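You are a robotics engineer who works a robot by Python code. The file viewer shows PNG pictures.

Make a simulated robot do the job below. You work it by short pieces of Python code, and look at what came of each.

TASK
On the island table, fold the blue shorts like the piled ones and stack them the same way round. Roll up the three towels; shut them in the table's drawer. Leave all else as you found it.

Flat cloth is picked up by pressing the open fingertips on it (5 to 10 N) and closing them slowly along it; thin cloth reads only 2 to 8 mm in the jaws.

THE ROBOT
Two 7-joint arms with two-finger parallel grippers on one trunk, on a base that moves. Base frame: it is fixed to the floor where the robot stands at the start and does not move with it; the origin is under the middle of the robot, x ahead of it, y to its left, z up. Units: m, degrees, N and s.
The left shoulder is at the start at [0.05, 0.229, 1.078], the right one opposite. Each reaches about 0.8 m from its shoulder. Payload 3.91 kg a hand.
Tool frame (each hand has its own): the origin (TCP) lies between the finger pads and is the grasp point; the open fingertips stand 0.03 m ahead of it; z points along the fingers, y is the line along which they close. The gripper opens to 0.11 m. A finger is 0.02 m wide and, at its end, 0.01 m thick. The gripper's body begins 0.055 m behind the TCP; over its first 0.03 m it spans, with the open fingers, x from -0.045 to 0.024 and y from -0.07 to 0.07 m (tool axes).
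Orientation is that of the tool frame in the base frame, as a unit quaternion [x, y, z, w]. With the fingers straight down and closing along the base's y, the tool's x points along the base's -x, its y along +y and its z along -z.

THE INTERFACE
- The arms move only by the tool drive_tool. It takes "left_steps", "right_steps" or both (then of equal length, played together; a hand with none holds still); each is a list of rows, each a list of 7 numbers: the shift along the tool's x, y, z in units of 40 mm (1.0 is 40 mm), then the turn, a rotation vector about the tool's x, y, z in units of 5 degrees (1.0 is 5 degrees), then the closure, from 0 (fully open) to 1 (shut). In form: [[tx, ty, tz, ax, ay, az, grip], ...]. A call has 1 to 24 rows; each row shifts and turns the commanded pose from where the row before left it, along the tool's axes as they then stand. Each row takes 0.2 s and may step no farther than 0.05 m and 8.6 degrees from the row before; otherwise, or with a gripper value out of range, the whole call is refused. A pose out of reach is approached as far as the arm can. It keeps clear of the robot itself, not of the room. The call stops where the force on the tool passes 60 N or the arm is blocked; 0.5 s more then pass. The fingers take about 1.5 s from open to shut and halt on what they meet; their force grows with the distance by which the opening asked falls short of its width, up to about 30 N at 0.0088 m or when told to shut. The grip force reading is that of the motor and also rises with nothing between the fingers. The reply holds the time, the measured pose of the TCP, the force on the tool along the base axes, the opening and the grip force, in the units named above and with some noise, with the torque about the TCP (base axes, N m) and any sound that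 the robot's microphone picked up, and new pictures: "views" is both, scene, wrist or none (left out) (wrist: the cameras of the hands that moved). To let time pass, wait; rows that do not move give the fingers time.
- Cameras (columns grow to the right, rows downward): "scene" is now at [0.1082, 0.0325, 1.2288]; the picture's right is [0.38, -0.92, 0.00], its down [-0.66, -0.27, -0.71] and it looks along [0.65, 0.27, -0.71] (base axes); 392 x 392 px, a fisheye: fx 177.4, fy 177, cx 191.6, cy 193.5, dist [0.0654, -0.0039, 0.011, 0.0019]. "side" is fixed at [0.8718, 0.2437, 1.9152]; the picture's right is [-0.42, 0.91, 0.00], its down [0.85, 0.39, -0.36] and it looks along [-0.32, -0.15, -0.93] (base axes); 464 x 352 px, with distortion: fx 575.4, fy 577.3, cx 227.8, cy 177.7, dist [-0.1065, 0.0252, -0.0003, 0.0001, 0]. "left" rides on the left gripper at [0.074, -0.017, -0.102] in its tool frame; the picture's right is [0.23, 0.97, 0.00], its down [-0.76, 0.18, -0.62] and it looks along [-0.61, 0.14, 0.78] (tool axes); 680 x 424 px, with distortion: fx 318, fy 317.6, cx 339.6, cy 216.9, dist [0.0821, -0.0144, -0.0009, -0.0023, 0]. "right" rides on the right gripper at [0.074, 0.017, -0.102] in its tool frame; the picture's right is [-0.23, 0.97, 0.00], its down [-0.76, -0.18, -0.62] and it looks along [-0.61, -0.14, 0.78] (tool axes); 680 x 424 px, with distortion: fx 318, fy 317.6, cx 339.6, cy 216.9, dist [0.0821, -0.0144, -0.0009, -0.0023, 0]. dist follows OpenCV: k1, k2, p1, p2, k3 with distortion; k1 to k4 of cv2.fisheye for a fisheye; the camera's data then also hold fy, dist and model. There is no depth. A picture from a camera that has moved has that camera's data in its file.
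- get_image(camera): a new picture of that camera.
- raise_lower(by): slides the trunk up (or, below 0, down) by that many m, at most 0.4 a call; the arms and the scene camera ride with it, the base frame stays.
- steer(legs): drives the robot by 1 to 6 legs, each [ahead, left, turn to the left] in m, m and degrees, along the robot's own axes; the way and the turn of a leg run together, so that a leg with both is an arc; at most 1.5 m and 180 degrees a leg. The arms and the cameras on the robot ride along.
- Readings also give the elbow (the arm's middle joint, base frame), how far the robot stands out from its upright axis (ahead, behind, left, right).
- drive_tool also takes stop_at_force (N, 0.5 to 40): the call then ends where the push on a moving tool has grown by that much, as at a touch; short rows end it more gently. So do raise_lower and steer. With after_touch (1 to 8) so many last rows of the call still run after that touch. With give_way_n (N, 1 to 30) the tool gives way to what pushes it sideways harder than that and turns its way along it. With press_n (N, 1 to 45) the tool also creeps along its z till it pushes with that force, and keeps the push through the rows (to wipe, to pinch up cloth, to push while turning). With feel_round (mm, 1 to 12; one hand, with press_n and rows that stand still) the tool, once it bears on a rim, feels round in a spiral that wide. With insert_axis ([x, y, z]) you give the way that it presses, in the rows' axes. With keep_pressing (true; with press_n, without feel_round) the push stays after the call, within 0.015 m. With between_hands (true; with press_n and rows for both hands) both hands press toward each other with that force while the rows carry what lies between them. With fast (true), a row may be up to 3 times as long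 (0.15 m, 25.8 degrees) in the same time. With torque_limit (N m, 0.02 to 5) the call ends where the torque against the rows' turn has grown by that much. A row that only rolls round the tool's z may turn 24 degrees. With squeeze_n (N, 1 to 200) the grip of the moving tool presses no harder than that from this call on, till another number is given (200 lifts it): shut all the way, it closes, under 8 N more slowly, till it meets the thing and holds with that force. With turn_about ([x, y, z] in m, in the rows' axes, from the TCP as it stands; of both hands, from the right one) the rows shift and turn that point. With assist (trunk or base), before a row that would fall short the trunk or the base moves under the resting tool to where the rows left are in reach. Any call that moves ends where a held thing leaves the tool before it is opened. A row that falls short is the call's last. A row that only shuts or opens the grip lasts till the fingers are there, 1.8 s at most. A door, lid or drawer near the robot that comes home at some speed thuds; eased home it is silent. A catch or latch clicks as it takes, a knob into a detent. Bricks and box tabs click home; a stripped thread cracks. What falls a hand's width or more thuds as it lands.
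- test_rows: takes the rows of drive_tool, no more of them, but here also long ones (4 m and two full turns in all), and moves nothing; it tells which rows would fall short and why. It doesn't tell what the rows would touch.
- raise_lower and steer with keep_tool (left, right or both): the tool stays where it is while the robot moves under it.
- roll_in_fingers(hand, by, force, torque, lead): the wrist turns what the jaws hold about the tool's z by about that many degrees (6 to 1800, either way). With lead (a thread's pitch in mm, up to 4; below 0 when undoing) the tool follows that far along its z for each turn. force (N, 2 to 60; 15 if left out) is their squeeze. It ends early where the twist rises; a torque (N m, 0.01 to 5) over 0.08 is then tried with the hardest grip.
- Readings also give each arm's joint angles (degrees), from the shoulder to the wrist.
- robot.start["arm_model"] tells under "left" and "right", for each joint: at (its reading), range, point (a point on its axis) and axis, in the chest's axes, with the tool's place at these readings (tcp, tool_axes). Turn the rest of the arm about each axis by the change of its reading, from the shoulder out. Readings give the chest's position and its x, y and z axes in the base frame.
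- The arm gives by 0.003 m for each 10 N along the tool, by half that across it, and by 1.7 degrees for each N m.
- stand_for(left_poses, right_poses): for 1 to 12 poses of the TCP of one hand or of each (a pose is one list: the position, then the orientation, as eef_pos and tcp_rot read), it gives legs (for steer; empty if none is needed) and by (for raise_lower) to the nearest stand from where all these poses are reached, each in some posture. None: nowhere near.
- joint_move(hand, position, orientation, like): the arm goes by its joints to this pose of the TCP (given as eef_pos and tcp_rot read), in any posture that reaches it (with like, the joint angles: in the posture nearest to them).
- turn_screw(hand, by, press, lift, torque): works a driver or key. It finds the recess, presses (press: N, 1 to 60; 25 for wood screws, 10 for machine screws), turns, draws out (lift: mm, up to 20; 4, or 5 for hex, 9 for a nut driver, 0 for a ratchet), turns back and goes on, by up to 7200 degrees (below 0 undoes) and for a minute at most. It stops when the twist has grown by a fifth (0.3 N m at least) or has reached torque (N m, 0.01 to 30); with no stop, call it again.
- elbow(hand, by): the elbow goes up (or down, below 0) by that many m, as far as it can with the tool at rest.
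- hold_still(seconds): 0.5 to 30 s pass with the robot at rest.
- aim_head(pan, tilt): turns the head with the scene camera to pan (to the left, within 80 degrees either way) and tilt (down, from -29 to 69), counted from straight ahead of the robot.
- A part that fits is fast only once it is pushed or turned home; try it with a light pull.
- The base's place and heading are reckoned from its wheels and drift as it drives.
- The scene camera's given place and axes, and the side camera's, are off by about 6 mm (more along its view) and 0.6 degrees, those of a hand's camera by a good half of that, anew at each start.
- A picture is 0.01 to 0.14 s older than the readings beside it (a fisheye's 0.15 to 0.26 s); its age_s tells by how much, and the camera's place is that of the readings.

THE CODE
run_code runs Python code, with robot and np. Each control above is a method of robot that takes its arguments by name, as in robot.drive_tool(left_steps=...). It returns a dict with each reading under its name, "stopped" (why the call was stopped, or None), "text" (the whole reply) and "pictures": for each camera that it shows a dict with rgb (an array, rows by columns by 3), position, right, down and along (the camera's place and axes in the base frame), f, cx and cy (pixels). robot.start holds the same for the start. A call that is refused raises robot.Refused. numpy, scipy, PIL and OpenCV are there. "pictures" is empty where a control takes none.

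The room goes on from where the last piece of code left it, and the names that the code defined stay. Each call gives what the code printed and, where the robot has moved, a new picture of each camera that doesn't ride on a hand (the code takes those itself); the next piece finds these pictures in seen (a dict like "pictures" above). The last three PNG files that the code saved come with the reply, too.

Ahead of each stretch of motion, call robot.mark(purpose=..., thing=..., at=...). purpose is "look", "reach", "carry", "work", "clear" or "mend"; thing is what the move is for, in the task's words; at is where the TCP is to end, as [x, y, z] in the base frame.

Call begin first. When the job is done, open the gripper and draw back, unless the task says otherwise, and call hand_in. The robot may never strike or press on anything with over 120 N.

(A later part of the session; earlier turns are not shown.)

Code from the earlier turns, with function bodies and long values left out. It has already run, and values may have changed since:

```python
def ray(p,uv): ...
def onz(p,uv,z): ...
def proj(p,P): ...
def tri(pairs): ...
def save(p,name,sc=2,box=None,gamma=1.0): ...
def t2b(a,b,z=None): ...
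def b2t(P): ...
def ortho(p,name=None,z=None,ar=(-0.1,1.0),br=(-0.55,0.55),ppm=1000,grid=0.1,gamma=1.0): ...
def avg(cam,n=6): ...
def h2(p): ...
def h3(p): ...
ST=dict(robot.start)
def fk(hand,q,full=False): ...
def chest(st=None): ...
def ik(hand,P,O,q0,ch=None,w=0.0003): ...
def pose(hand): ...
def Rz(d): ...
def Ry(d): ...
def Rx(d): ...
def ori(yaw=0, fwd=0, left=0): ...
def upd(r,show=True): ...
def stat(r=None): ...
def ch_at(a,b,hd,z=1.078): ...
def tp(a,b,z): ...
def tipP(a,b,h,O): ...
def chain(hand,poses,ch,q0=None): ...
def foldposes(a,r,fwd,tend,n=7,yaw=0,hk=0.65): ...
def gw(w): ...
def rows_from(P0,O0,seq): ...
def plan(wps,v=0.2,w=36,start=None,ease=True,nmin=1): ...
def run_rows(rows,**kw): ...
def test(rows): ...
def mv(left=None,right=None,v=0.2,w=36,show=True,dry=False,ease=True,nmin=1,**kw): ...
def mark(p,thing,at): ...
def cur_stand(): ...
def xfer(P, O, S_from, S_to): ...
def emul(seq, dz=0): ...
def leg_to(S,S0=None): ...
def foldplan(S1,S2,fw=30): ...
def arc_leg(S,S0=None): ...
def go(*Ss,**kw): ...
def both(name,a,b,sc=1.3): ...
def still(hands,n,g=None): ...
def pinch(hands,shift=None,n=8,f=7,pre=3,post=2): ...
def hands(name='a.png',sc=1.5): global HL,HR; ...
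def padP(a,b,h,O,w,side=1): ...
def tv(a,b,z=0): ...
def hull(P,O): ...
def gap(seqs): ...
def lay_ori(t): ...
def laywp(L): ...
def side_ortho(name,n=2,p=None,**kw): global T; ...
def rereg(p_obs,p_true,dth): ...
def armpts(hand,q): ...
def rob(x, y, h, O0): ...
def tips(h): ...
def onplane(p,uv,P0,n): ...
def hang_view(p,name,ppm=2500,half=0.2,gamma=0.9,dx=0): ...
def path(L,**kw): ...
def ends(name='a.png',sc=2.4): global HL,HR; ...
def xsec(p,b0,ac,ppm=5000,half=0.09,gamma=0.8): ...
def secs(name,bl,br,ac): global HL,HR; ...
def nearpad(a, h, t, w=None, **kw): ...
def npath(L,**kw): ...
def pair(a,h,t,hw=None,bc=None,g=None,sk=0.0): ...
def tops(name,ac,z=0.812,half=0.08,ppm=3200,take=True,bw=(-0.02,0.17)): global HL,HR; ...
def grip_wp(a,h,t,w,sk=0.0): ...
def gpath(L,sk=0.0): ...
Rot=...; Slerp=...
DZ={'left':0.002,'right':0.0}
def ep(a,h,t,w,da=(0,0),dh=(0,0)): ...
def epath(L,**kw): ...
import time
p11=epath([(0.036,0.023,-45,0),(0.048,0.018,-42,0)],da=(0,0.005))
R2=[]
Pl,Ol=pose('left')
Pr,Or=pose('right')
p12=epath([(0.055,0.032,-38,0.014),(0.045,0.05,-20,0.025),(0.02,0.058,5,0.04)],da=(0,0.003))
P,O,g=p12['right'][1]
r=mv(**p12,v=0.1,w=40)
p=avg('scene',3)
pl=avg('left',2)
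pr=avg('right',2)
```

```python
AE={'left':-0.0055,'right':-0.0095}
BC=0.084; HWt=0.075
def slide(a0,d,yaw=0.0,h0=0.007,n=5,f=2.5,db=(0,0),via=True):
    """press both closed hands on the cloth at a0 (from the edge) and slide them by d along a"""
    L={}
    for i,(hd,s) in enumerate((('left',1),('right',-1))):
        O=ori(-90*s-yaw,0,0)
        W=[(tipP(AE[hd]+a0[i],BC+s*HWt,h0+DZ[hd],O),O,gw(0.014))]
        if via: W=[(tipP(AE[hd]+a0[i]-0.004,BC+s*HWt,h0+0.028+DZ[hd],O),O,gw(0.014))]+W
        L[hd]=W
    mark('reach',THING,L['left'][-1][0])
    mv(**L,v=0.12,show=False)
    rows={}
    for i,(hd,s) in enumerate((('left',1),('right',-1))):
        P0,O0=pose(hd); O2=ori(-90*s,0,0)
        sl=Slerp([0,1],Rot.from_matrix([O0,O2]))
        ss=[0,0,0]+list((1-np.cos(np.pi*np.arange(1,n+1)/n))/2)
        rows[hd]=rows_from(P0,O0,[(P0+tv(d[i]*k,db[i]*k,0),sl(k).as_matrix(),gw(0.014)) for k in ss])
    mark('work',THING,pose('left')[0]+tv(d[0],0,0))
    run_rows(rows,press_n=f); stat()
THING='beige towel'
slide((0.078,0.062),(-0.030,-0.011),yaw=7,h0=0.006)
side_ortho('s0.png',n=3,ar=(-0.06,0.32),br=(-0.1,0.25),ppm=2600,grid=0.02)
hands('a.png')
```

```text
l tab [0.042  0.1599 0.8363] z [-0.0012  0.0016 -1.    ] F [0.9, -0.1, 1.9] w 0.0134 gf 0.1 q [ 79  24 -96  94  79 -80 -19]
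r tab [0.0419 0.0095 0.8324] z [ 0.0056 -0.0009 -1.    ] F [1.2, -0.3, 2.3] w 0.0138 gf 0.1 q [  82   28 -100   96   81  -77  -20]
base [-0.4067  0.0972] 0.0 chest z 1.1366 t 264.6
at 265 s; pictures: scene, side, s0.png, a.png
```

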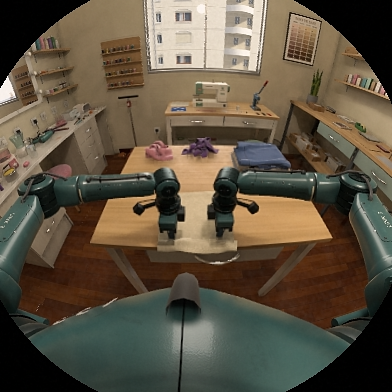

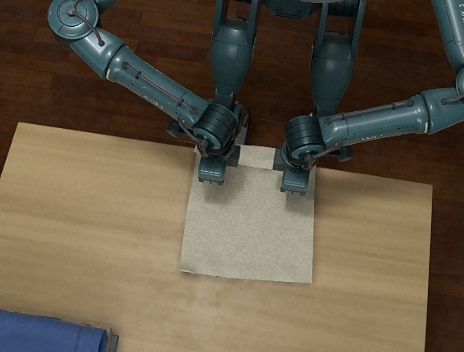

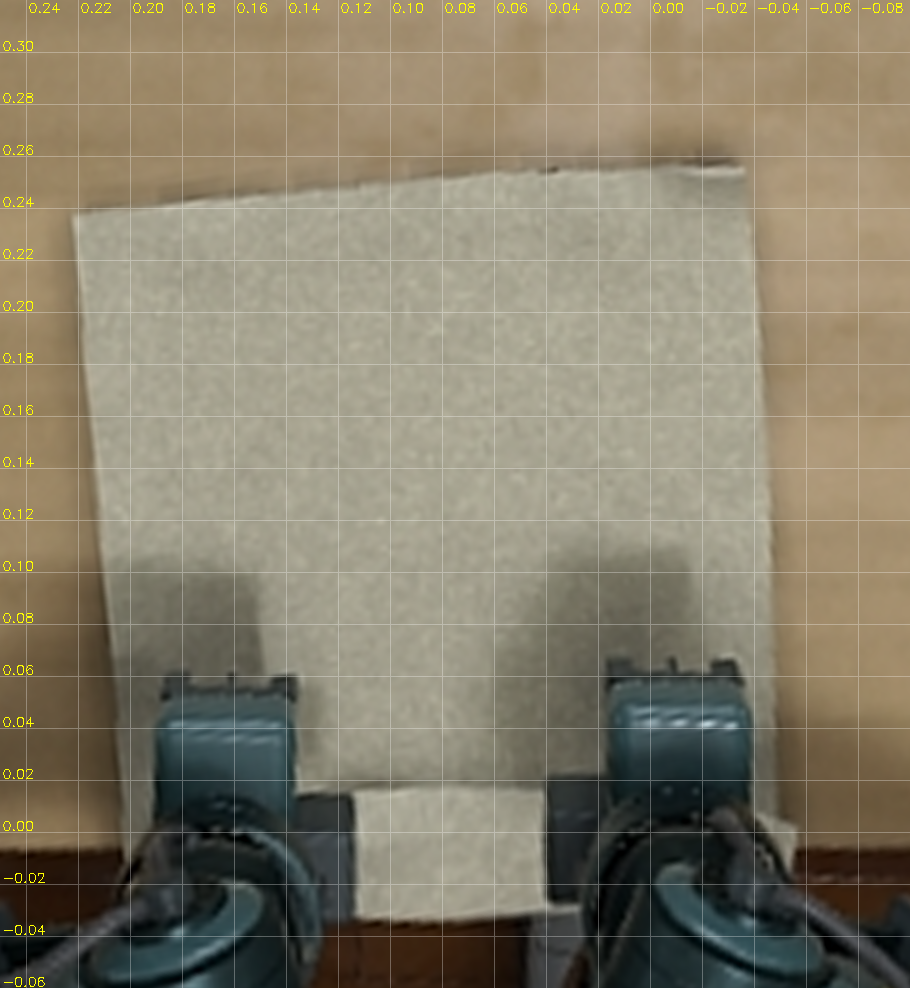

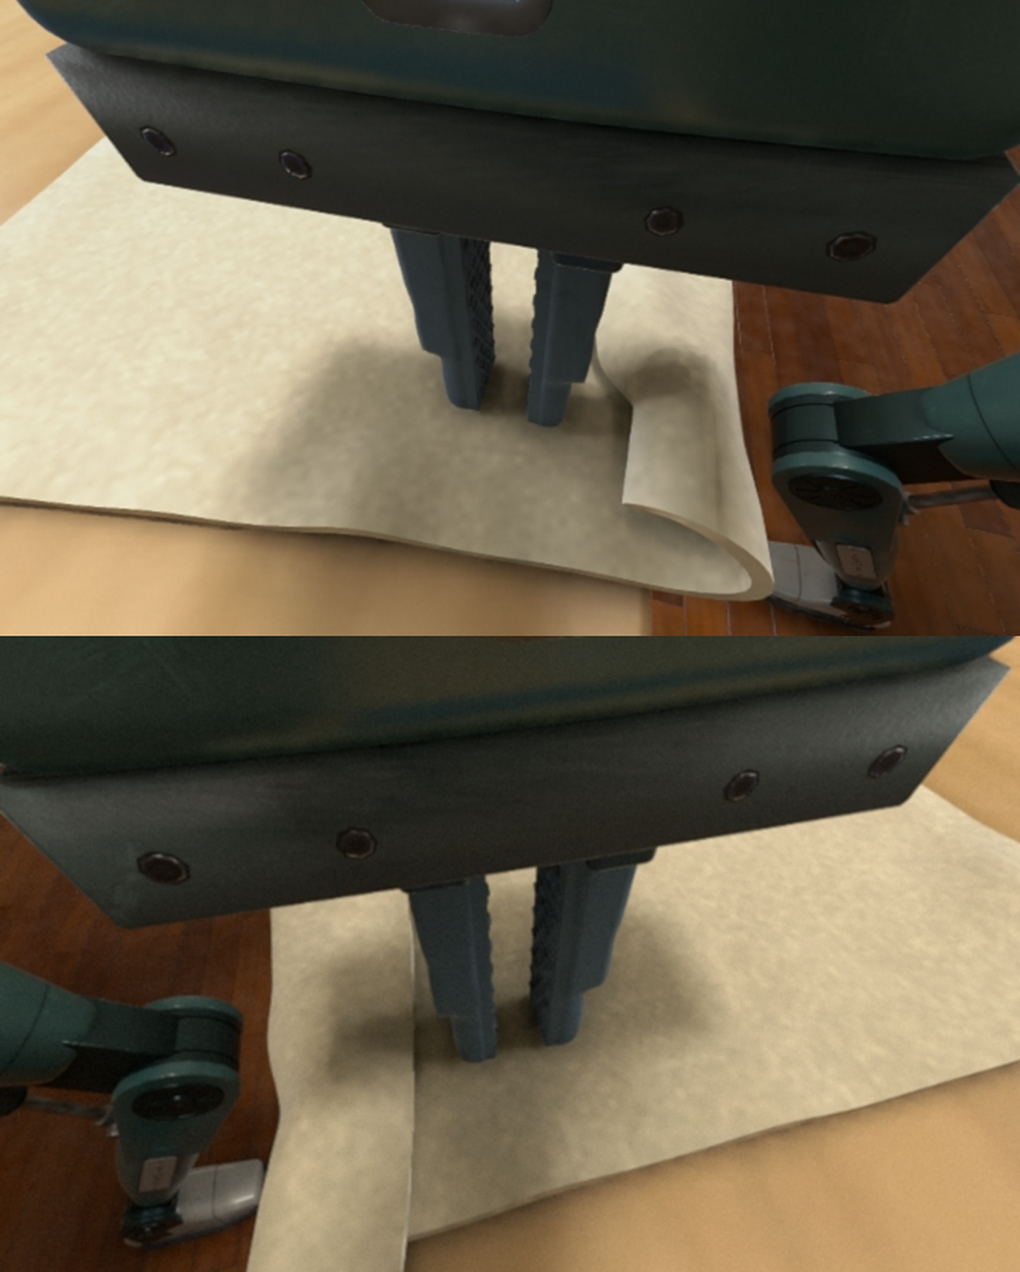

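```python
p1=epath([(0.04,0.032,8,0.02),(-0.015,0.045,42,0.04),(-0.044,0.016,66,0.046),(-0.036,0.001,73,0.046),(-0.004,0.002,73,0.04)])
r=mv(**p1,dry=True,w=40)
if 'every row' in r['text']:
    mark('reach',THING,p1['left'][-1][0])
    r=mv(**p1,w=40,v=0.12)
hands('a.png')
side_ortho('s0.png',n=3,ar=(-0.08,0.28),br=(-0.1,0.25),ppm=2600,grid=0.02)
```

```text
11 rows: every row is in reach
l tab [-0.0379  0.1589  0.8119] z [ 0.9554  0.0046 -0.2954] F [1.2, -0.6, 1.2] w 0.0403 gf 0.1 q [  56   22 -120  119  -26 -107   23]
r tab [-0.0425  0.008   0.8109] z [ 0.9551 -0.0002 -0.2962] F [-3.6, 3.2, 0.5] w 0.0397 gf 0.2 q [  59   25 -125  122  -27 -107   27]
base [-0.4067  0.0972] 0.0 chest z 1.1366 t 267.9
  > left joints allow a turn about the tool's z of: [230.0, -180.0]
  > right joints allow a turn about the tool's z of: [180.0, -220.0]
  err left 0.9 mm 0.3 deg
  err right 1.0 mm 0.2 deg
at 268 s; pictures: scene, side, a.png, s0.png
```

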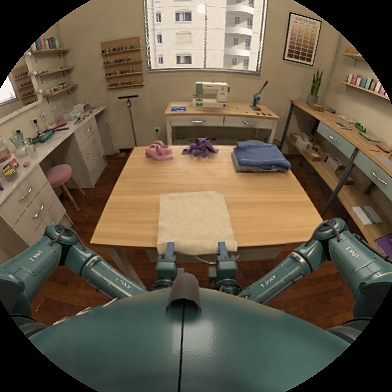

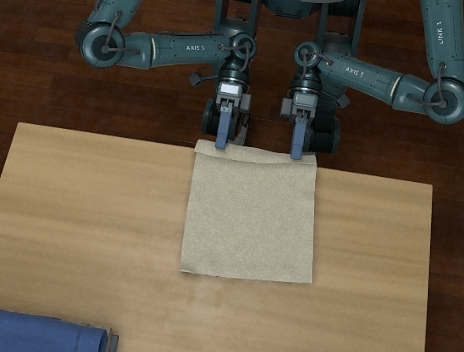

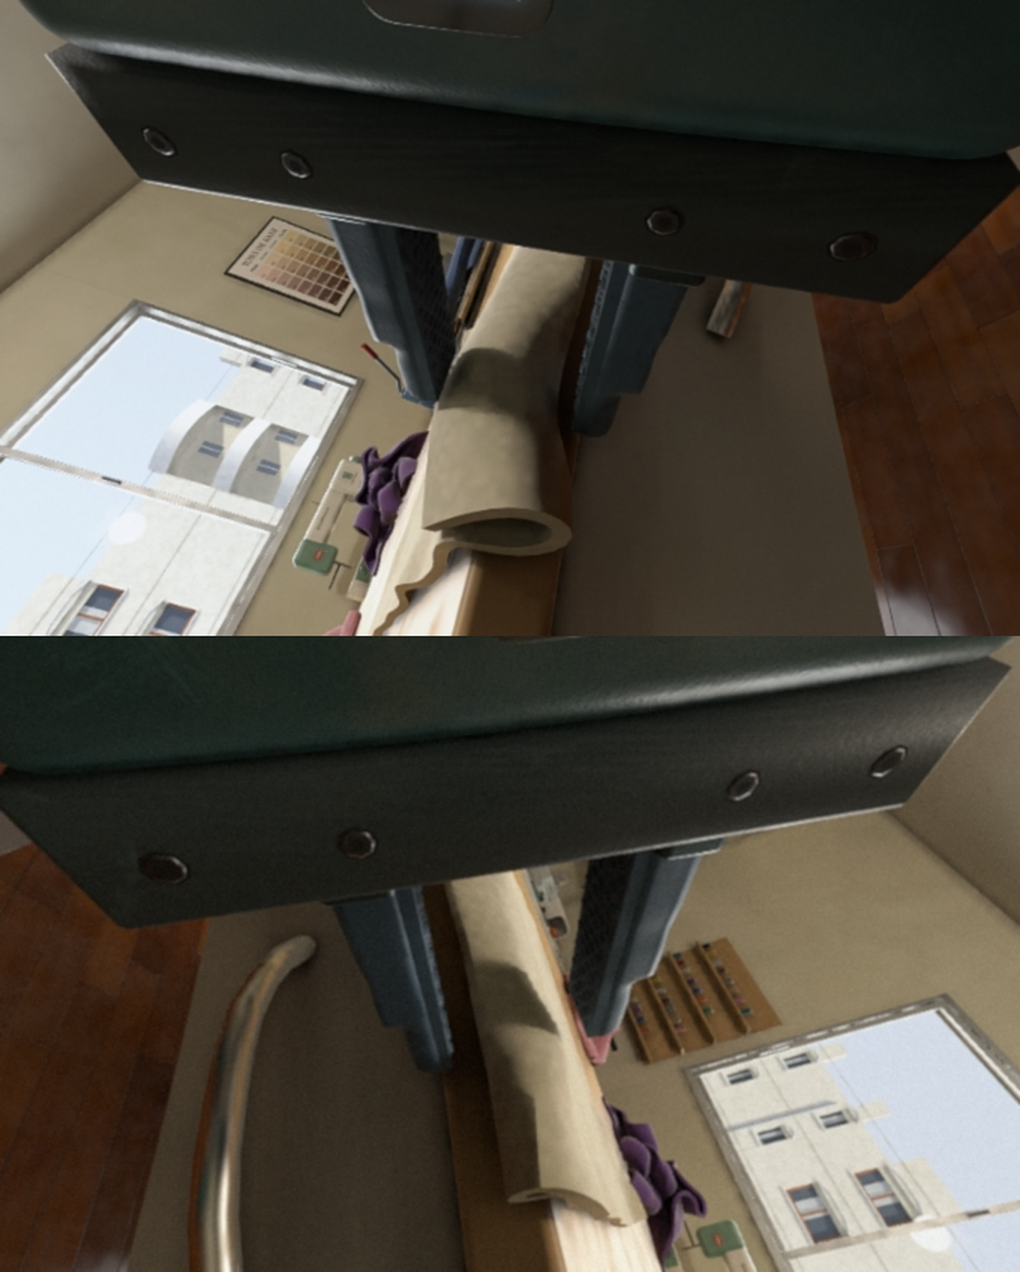

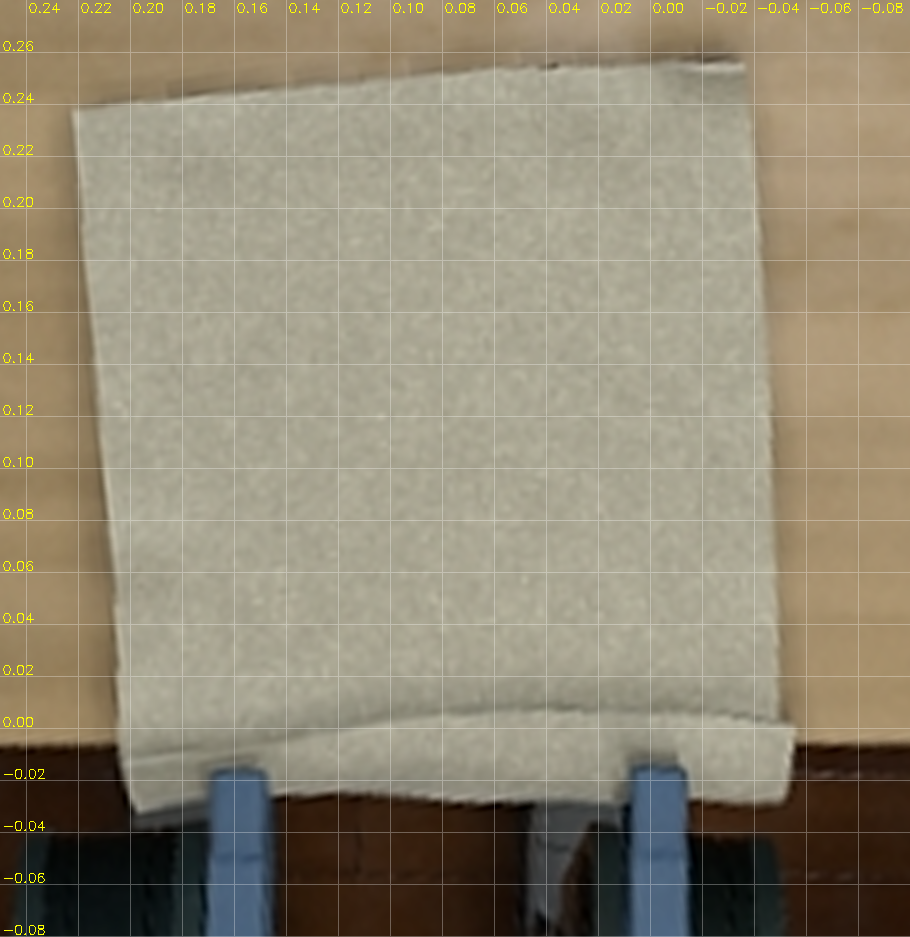

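```python
mark('work',THING,ep(0.02,0.019,-50,0)[0][0])
r=mv(**epath([(-0.004,0.003,73,0)]),nmin=4,show=False)
print(ST['left_grip_width'],ST['right_grip_width'],ST['left_grip_force'],ST['right_grip_force'])
def epath2(L):
    W=[ep(x[0],x[1],x[2],x[3],da=x[4] if len(x)>4 else (0,0),dh=x[5] if len(x)>5 else (0,0)) for x in L]
    return dict(left=[x[0] for x in W],right=[x[1] for x in W])
pf=epath2([(-0.002,0.018,48,0,(0,0),(0,0.004)),(0.001,0.024,5,0,(0,0),(0,0.009)),(0.003,0.023,-30,0,(0,0),(0,0.009)),(0.019,0.019,-48,0,(0,0.009),(0,0.001))])
r=mv(**pf,dry=True,w=40)
if 'every row' in r['text']:
    r=mv(**pf,w=40)
hands('a.png')
p=avg('scene',3); save(p,'sc.png',8,box=(145,195,250,265),gamma=0.8)
side_ortho('s0.png',n=3,ar=(-0.08,0.28),br=(-0.1,0.25),ppm=2600,grid=0.02)
```

```text
0.009 0.007 29.9 21.7
17 rows: every row is in reach
l tab [0.0357 0.1595 0.841 ] z [-0.739  -0.0034 -0.6737] F [-1.1, -0.6, 1.0] w 0.0058 gf 22.1 q [  72    4  -89   42  108 -114  -48]
r tab [0.0405 0.0092 0.8396] z [-0.7458  0.0022 -0.6662] F [1.4, -1.5, 1.1] w 0.0048 gf 30.2 q [  73    7  -92   43  111 -114  -50]
base [-0.4067  0.0972] 0.0 chest z 1.1368 t 273.6
  > left joints allow a turn about the tool's z of: [120.0, -220.0]
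  > right joints allow a turn about the tool's z of: [230.0, -120.0]
  err left 0.5 mm 0.4 deg
  err right 0.6 mm 0.3 deg
at 274 s; pictures: scene, side, a.png, sc.png, s0.png
```

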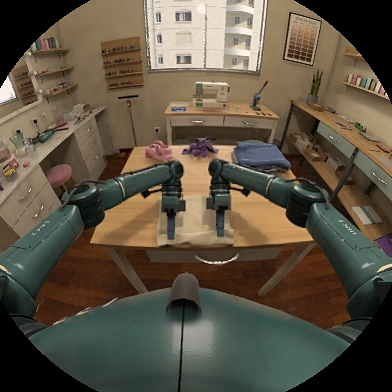

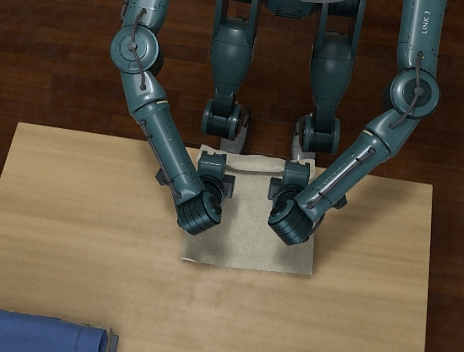

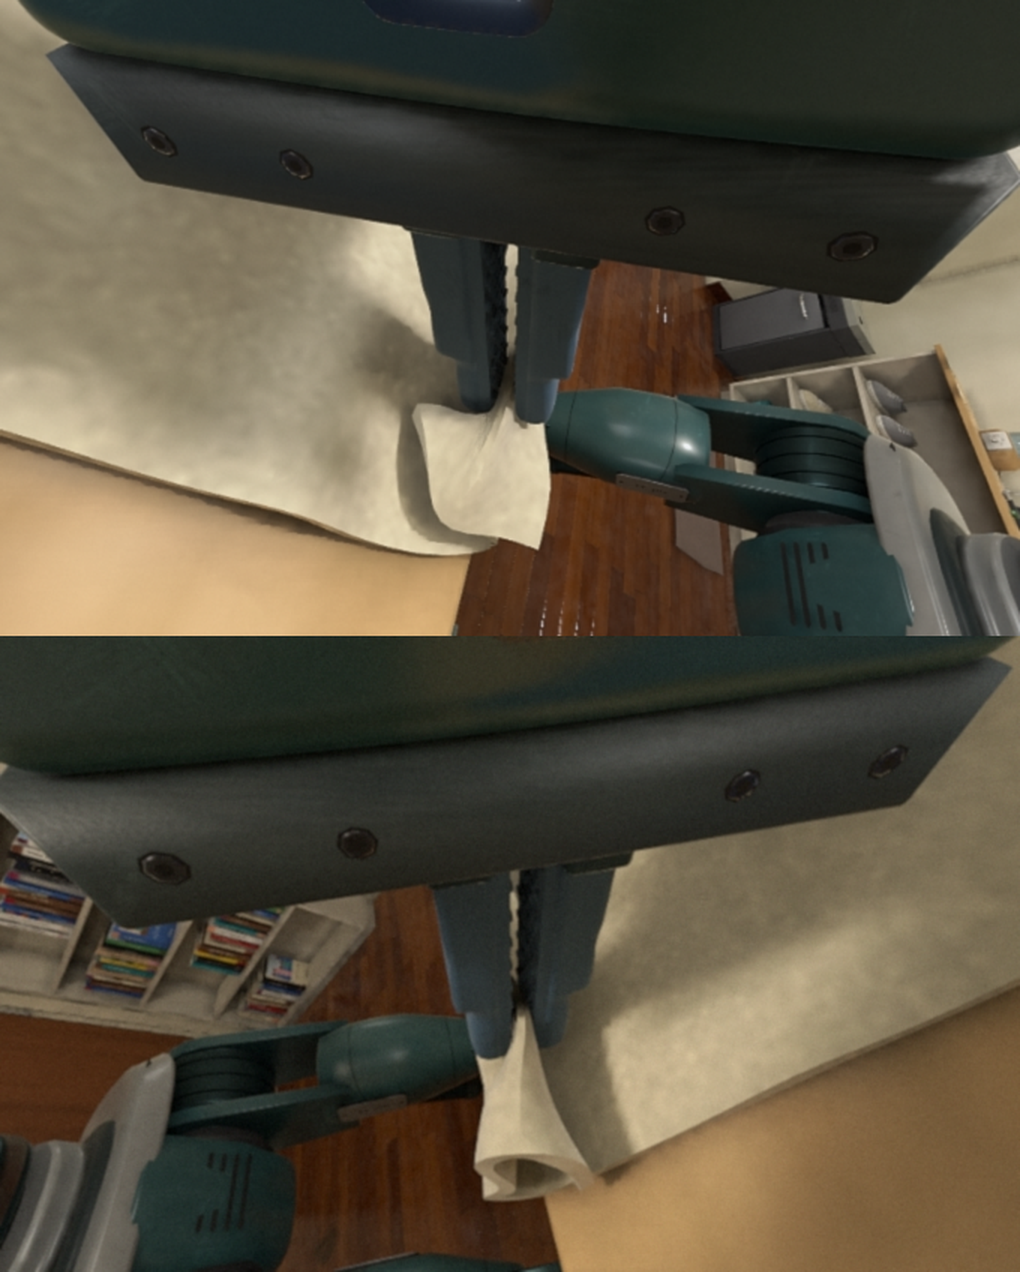

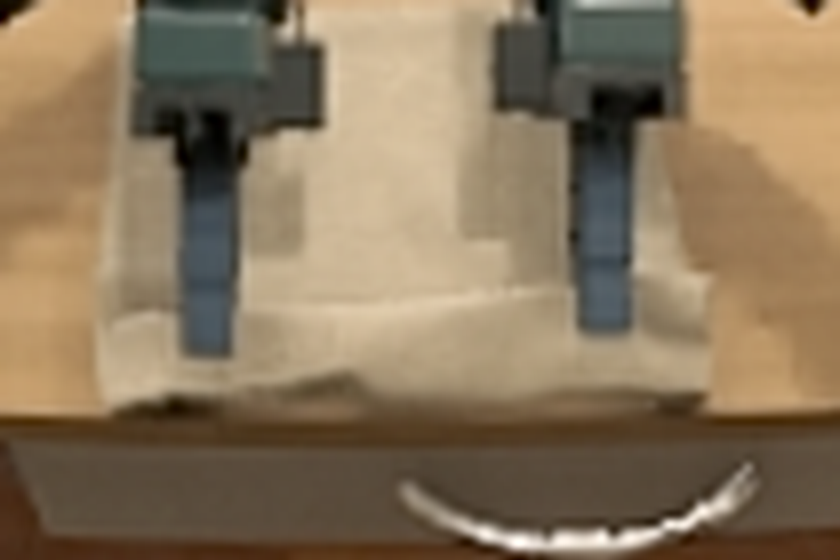

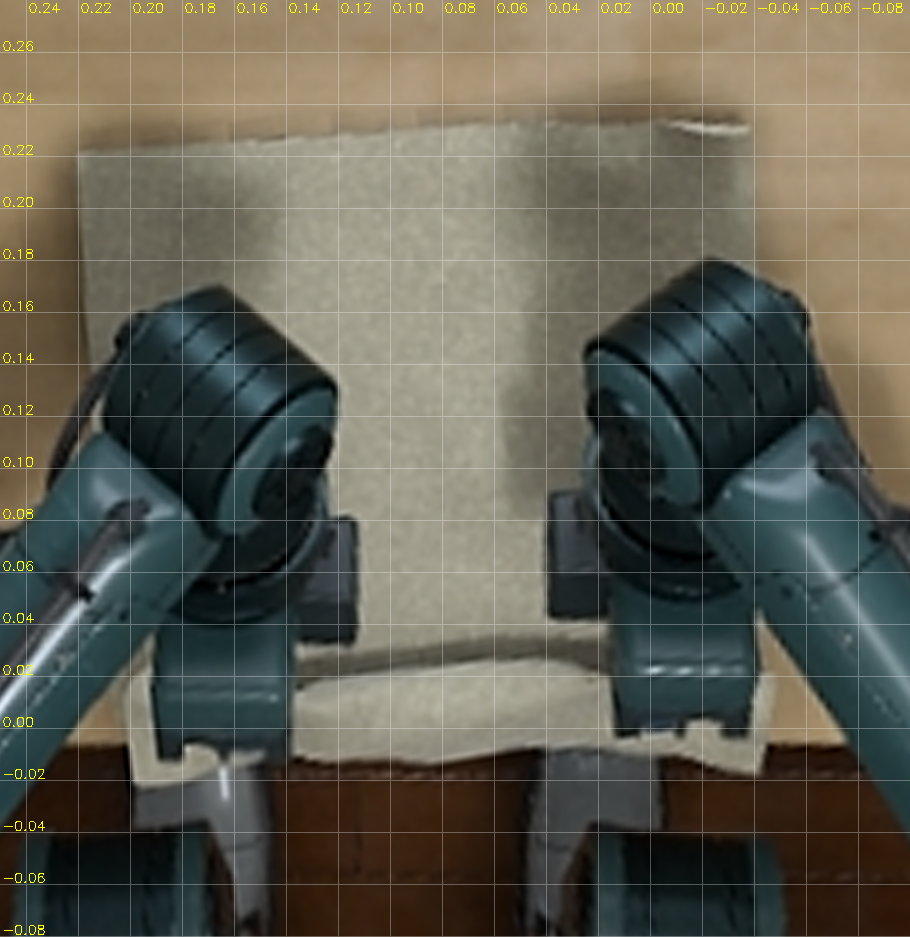

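```python
pf=epath2([(0.030,0.018,-47,0,(0,0.006)),(0.046,0.017,-42,0,(0,0.003))])
r=mv(**pf,dry=True,v=0.05)
if 'every row' in r['text']:
    mark('work',THING,pf['left'][-1][0])
    r=mv(**pf,v=0.05)
hands('a.png')
p=avg('scene',3); save(p,'sc.png',8,box=(145,195,250,265),gamma=0.8)
side_ortho('s0.png',n=3,ar=(-0.08,0.28),br=(-0.1,0.25),ppm=2600,grid=0.02)
```

```text
4 rows: every row is in reach
l tab [0.0604 0.1589 0.8416] z [-0.6715  0.0032 -0.741 ] F [-1.0, -0.8, 0.9] w 0.0058 gf 22.9 q [  74    2  -89   37  105 -112  -52]
r tab [0.0601 0.009  0.8385] z [-0.6695 -0.0002 -0.7428] F [1.5, -1.6, 1.0] w 0.0048 gf 30.1 q [  74    7  -92   43  107 -110  -52]
base [-0.4067  0.0972] 0.0 chest z 1.1367 t 274.9
  > left joints allow a turn about the tool's z of: [120.0, -230.0]
  > right joints allow a turn about the tool's z of: [230.0, -120.0]
  err left 0.4 mm 0.3 deg
  err right 0.9 mm 0.2 deg
at 275 s; pictures: scene, side, a.png, sc.png, s0.png
```

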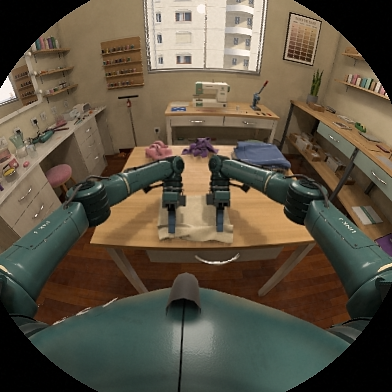

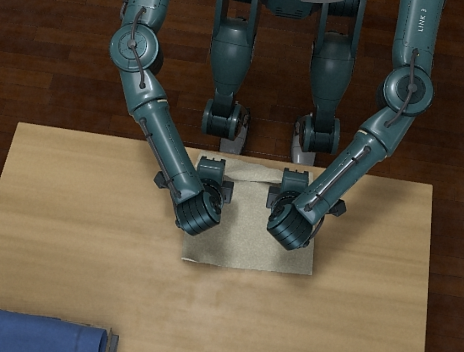

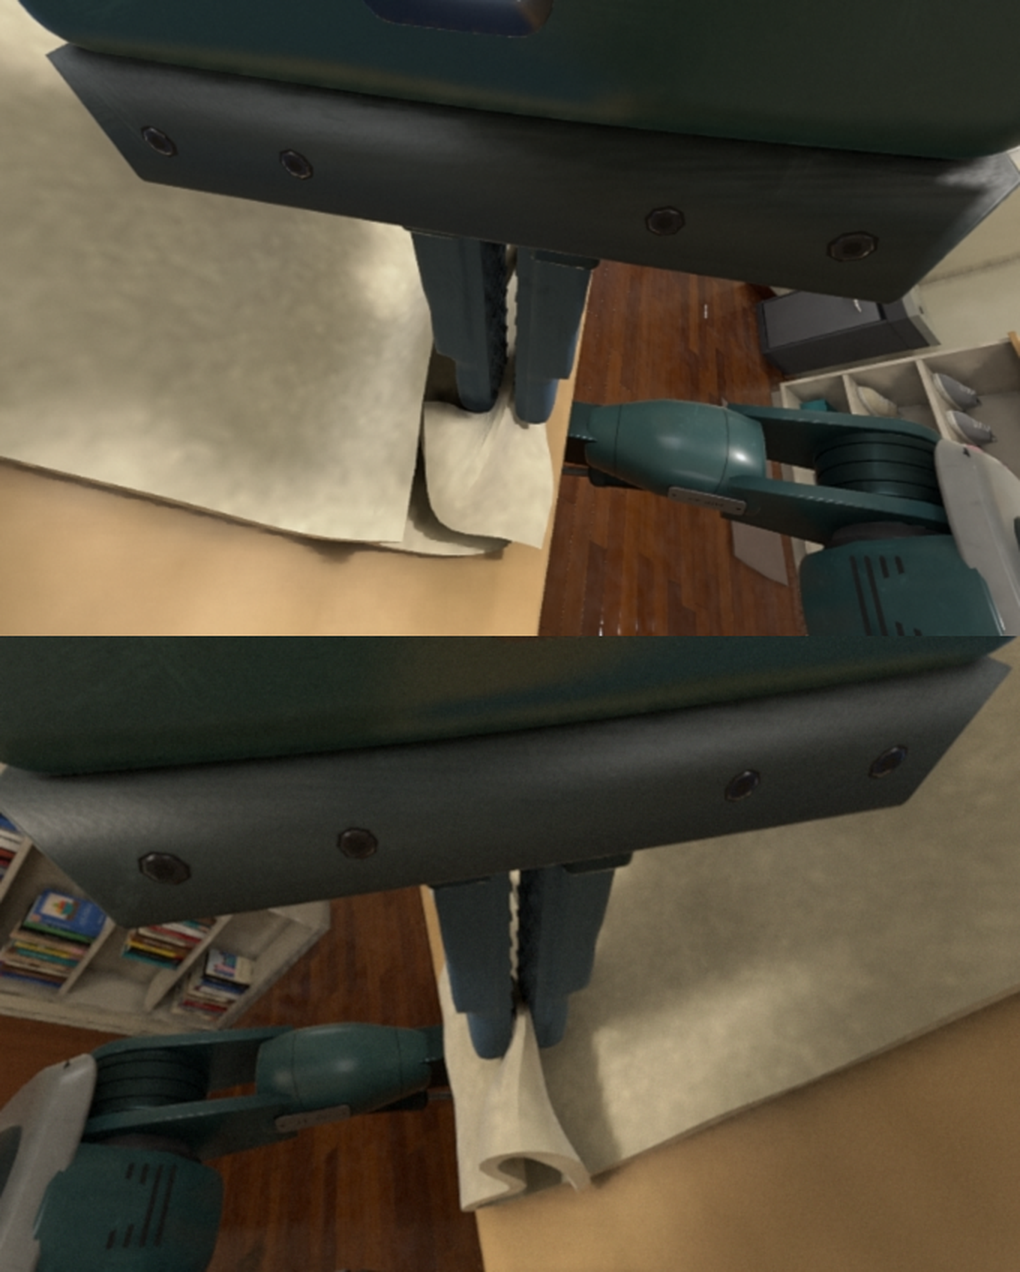

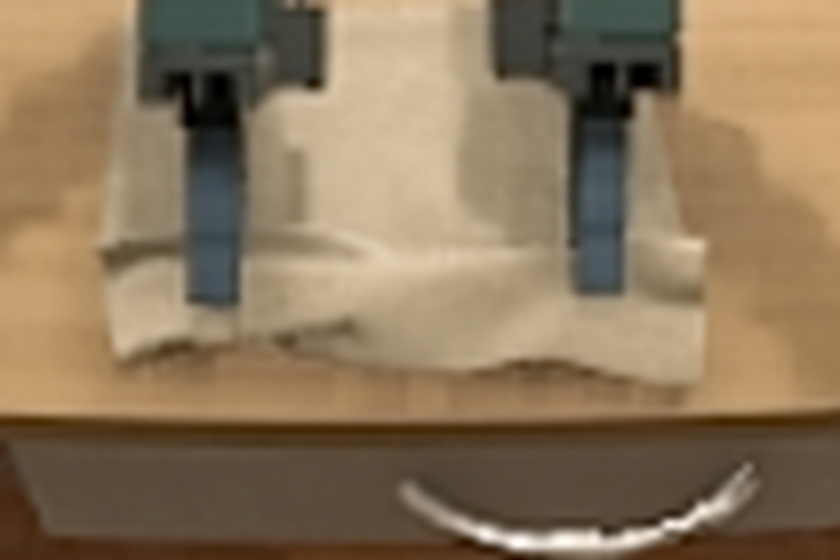

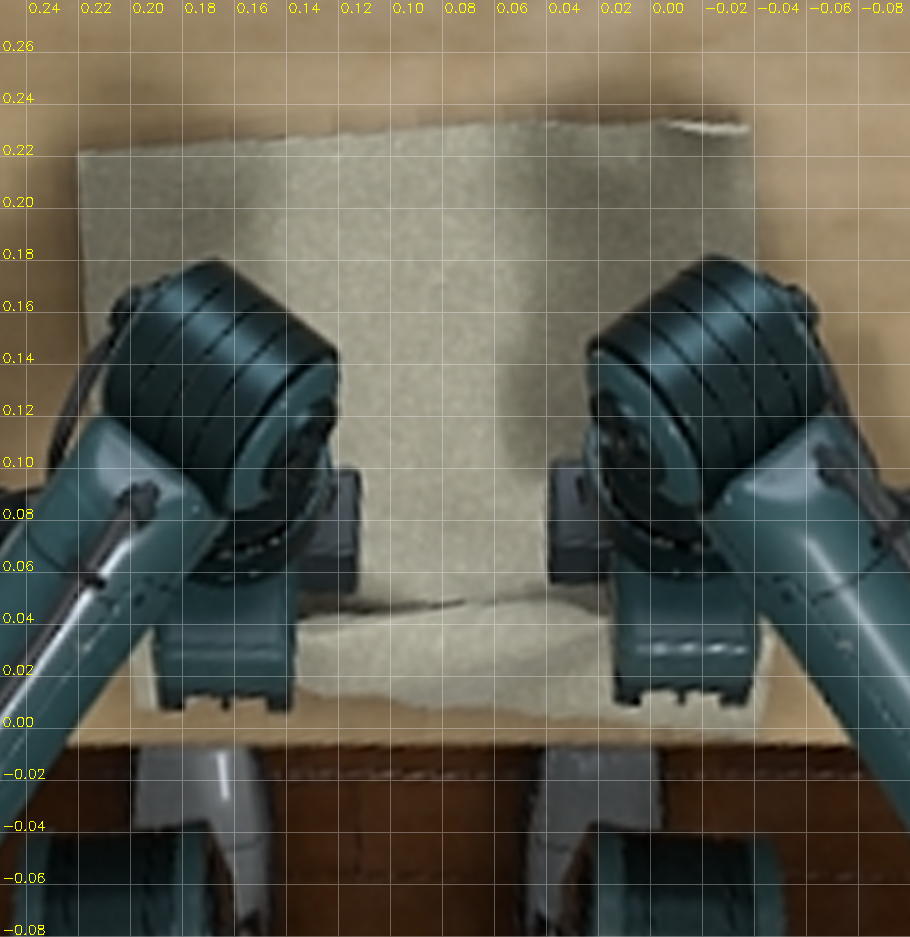

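```python
mark('mend',THING,ep(0.17,0.04,0,0.04)[0][0])
rows={h:[[0,0,0,0,0,0,gw(0.02)]] for h in ('left','right')}
r=run_rows(rows)
BC=0.084; HWt=0.075
W1=ep(0.058,0.034,-36,0.02)
BC=0.092; HWt=0.09
W2=ep(0.10,0.055,-15,0.04)
BC=0.097; HWt=0.102
W3=ep(0.17,0.04,0,0.04)
r=mv(left=[W1[0],W2[0],W3[0]],right=[W1[1],W2[1],W3[1]],w=40)
pl=avg('left',2); pr=avg('right',2)
ortho(pl,'l.png',z=0.804,ar=(0.12,0.28),br=(0.08,0.28),ppm=4000,grid=0.01)
ortho(pr,'r.png',z=0.804,ar=(0.12,0.28),br=(-0.08,0.12),ppm=4000,grid=0.01)
side_ortho('s0.png',n=3,ar=(-0.08,0.28),br=(-0.1,0.27),ppm=2600,grid=0.02)
```

```text
l tab [0.1646 0.199  0.8718] z [ 0.0032  0.0024 -1.    ] F [-0.3, -0.3, 0.3] w 0.041 gf 0.1 q [ 82  17 -91  63  85 -84 -44]
r tab [ 0.1601 -0.0051  0.8703] z [ 0.  0. -1.] F [0.4, -0.3, -0.3] w 0.0403 gf 0.2 q [ 83  18 -92  65  86 -83 -44]
base [-0.4067  0.0972] 0.0 chest z 1.1364 t 277.4
  > left joints allow a turn about the tool's z of: [120.0, -220.0]
  > right joints allow a turn about the tool's z of: [210.0, -120.0]
  err left 0.2 mm 0.2 deg
  err right 0.5 mm 0.3 deg
at 277 s; pictures: scene, side, l.png, r.png, s0.png
```

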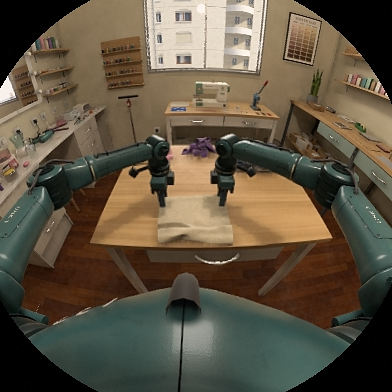

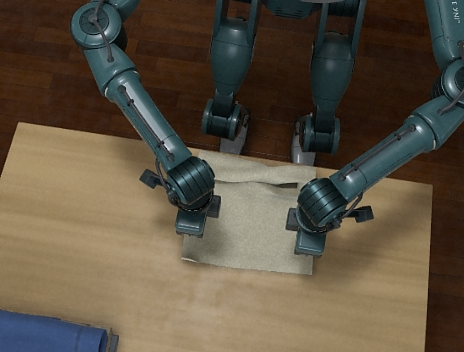

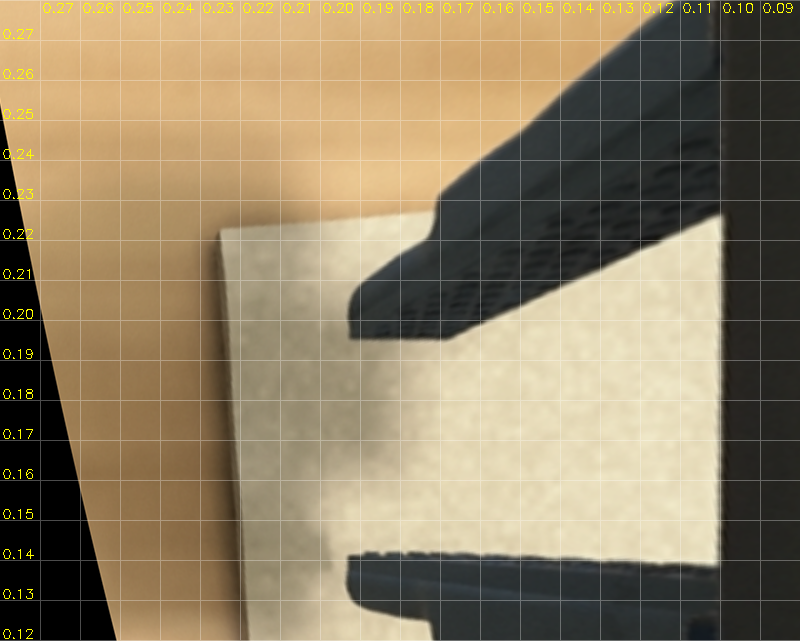

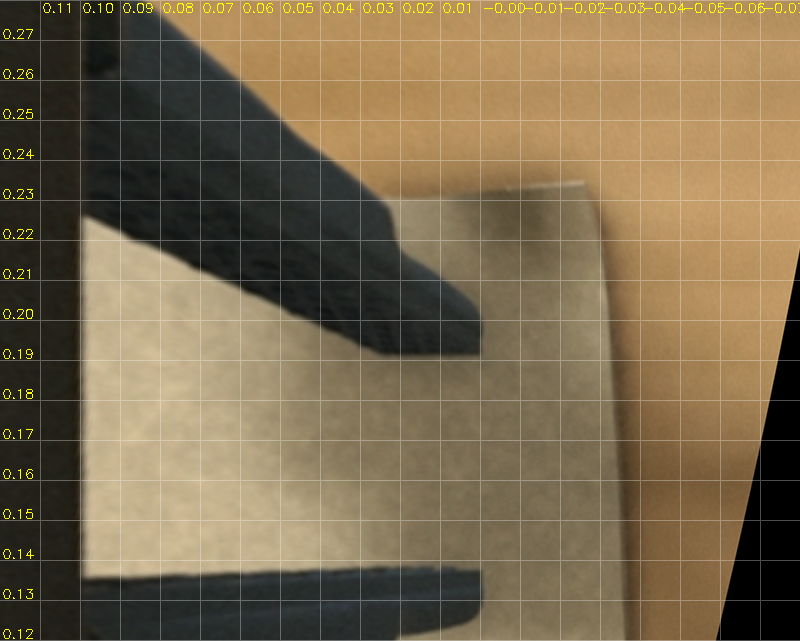

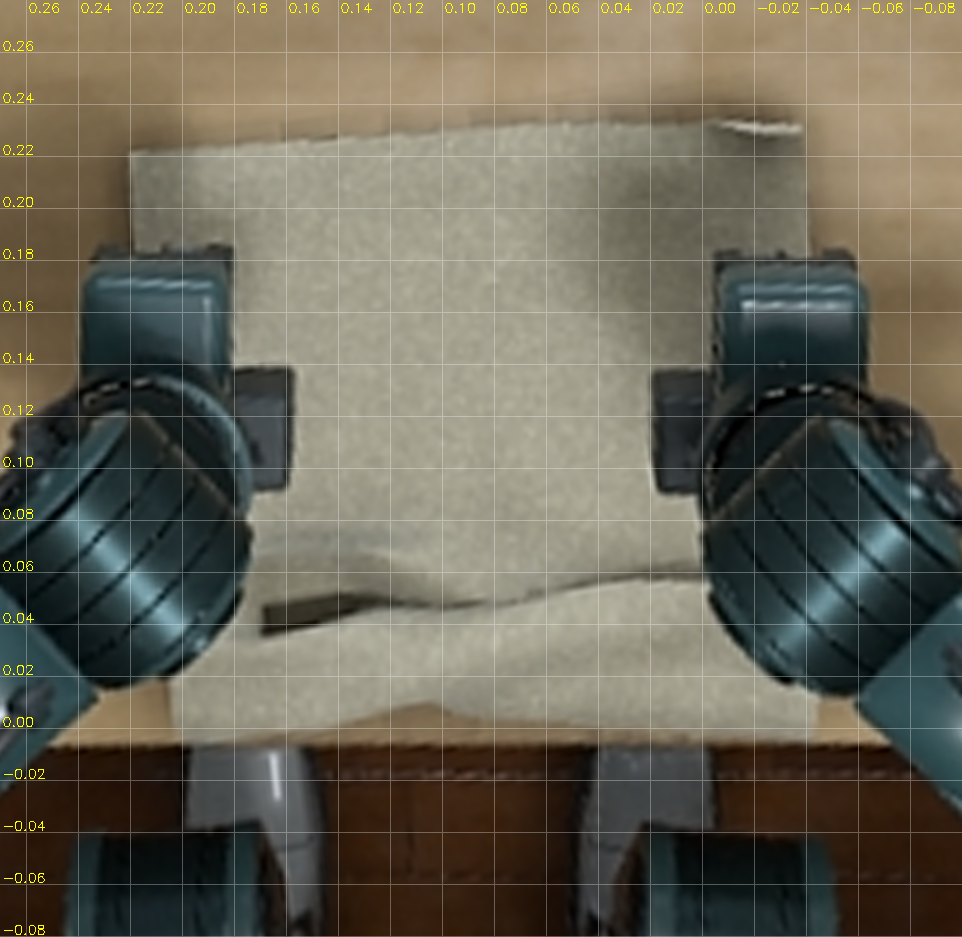

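```python
OL=ori(-87.5,0,0); OR=ori(92.5,0,0); g=gw(0.04)
L=[(tipP(0.184,0.1994,0.024,OL),OL,g),(tipP(0.187,0.1994,0.009,OL),OL,g)]
R=[(tipP(0.191,-0.005,0.022,OR),OR,g),(tipP(0.195,-0.005,0.006,OR),OR,g)]
mark('reach',THING,L[-1][0])
r=mv(left=L,right=R,v=0.1,show=False)
mark('work',THING,L[-1][0])
r=pinch(['left','right'])
BC=0.097; HWt=0.102
if min(ST['left_grip_width'],ST['right_grip_width'])>0.0015:
    p8=epath2([(0.197,0.05,3,0,(0,0.01)),(0.22,0.16,12,0,(0,0.006)),(0.255,0.26,24,0,(0,0.004)),(0.275,0.30,30,0,(0,0.004))])
    r=mv(**p8,dry=True)
    if 'every row' in r['text']:
        mark('work',THING,p8['left'][-1][0])
        r=mv(**p8,v=0.15)
time.sleep(1.5)
p=avg('scene',2); save(p,'sc.png',7,box=(140,90,255,205),gamma=0.7)
s=avg('side',2); save(s,'sd.png',4,box=(120,190,360,330))
hands('a.png')
```

```text
l tab [0.1875 0.199  0.8369] z [-0.0032 -0.0024 -1.    ] F [-0.2, -0.7, 6.8] w 0.0045 gf 30.3 q [ 79  11 -90  49  83 -81 -49]
r tab [ 0.1949 -0.0044  0.8313] z [ 0.0051  0.0064 -1.    ] F [-0.2, 0.7, 6.6] w 0.0067 gf 5.5 q [ 79  10 -91  46  84 -80 -56]
base [-0.4067  0.0972] 0.0 chest z 1.1365 t 286.7
  > left_mean force: [0.31, -0.39, 6.57]
  > right_mean force: [-0.05, 0.39, 6.43]
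  > left joints allow a turn about the tool's z of: [120.0, -220.0]
  > right joints allow a turn about the tool's z of: [230.0, -110.0]
9 rows: every row is in reach
l tab [0.2536 0.1997 1.1233] z [ 0.5004  0.0006 -0.8658] F [0.6, -0.3, -0.1] w 0.0042 gf 30.0 q [104  15 -85  58  76 -82 -46]
r tab [ 0.2556 -0.0032  1.1215] z [ 0.4952 -0.0098 -0.8687] F [-1.3, 1.5, -0.2] w 0.0061 gf 3.5 q [104  15 -86  58  77 -82 -47]
base [-0.4067  0.0972] 0.0 chest z 1.1373 t 289.7
  > left joints allow a turn about the tool's z of: [120.0, -220.0]
  > right joints allow a turn about the tool's z of: [220.0, -120.0]
  err left 4.8 mm 0.2 deg
  err right 5.0 mm 0.6 deg
at 292 s; pictures: scene, side, sc.png, sd.png, a.png
```

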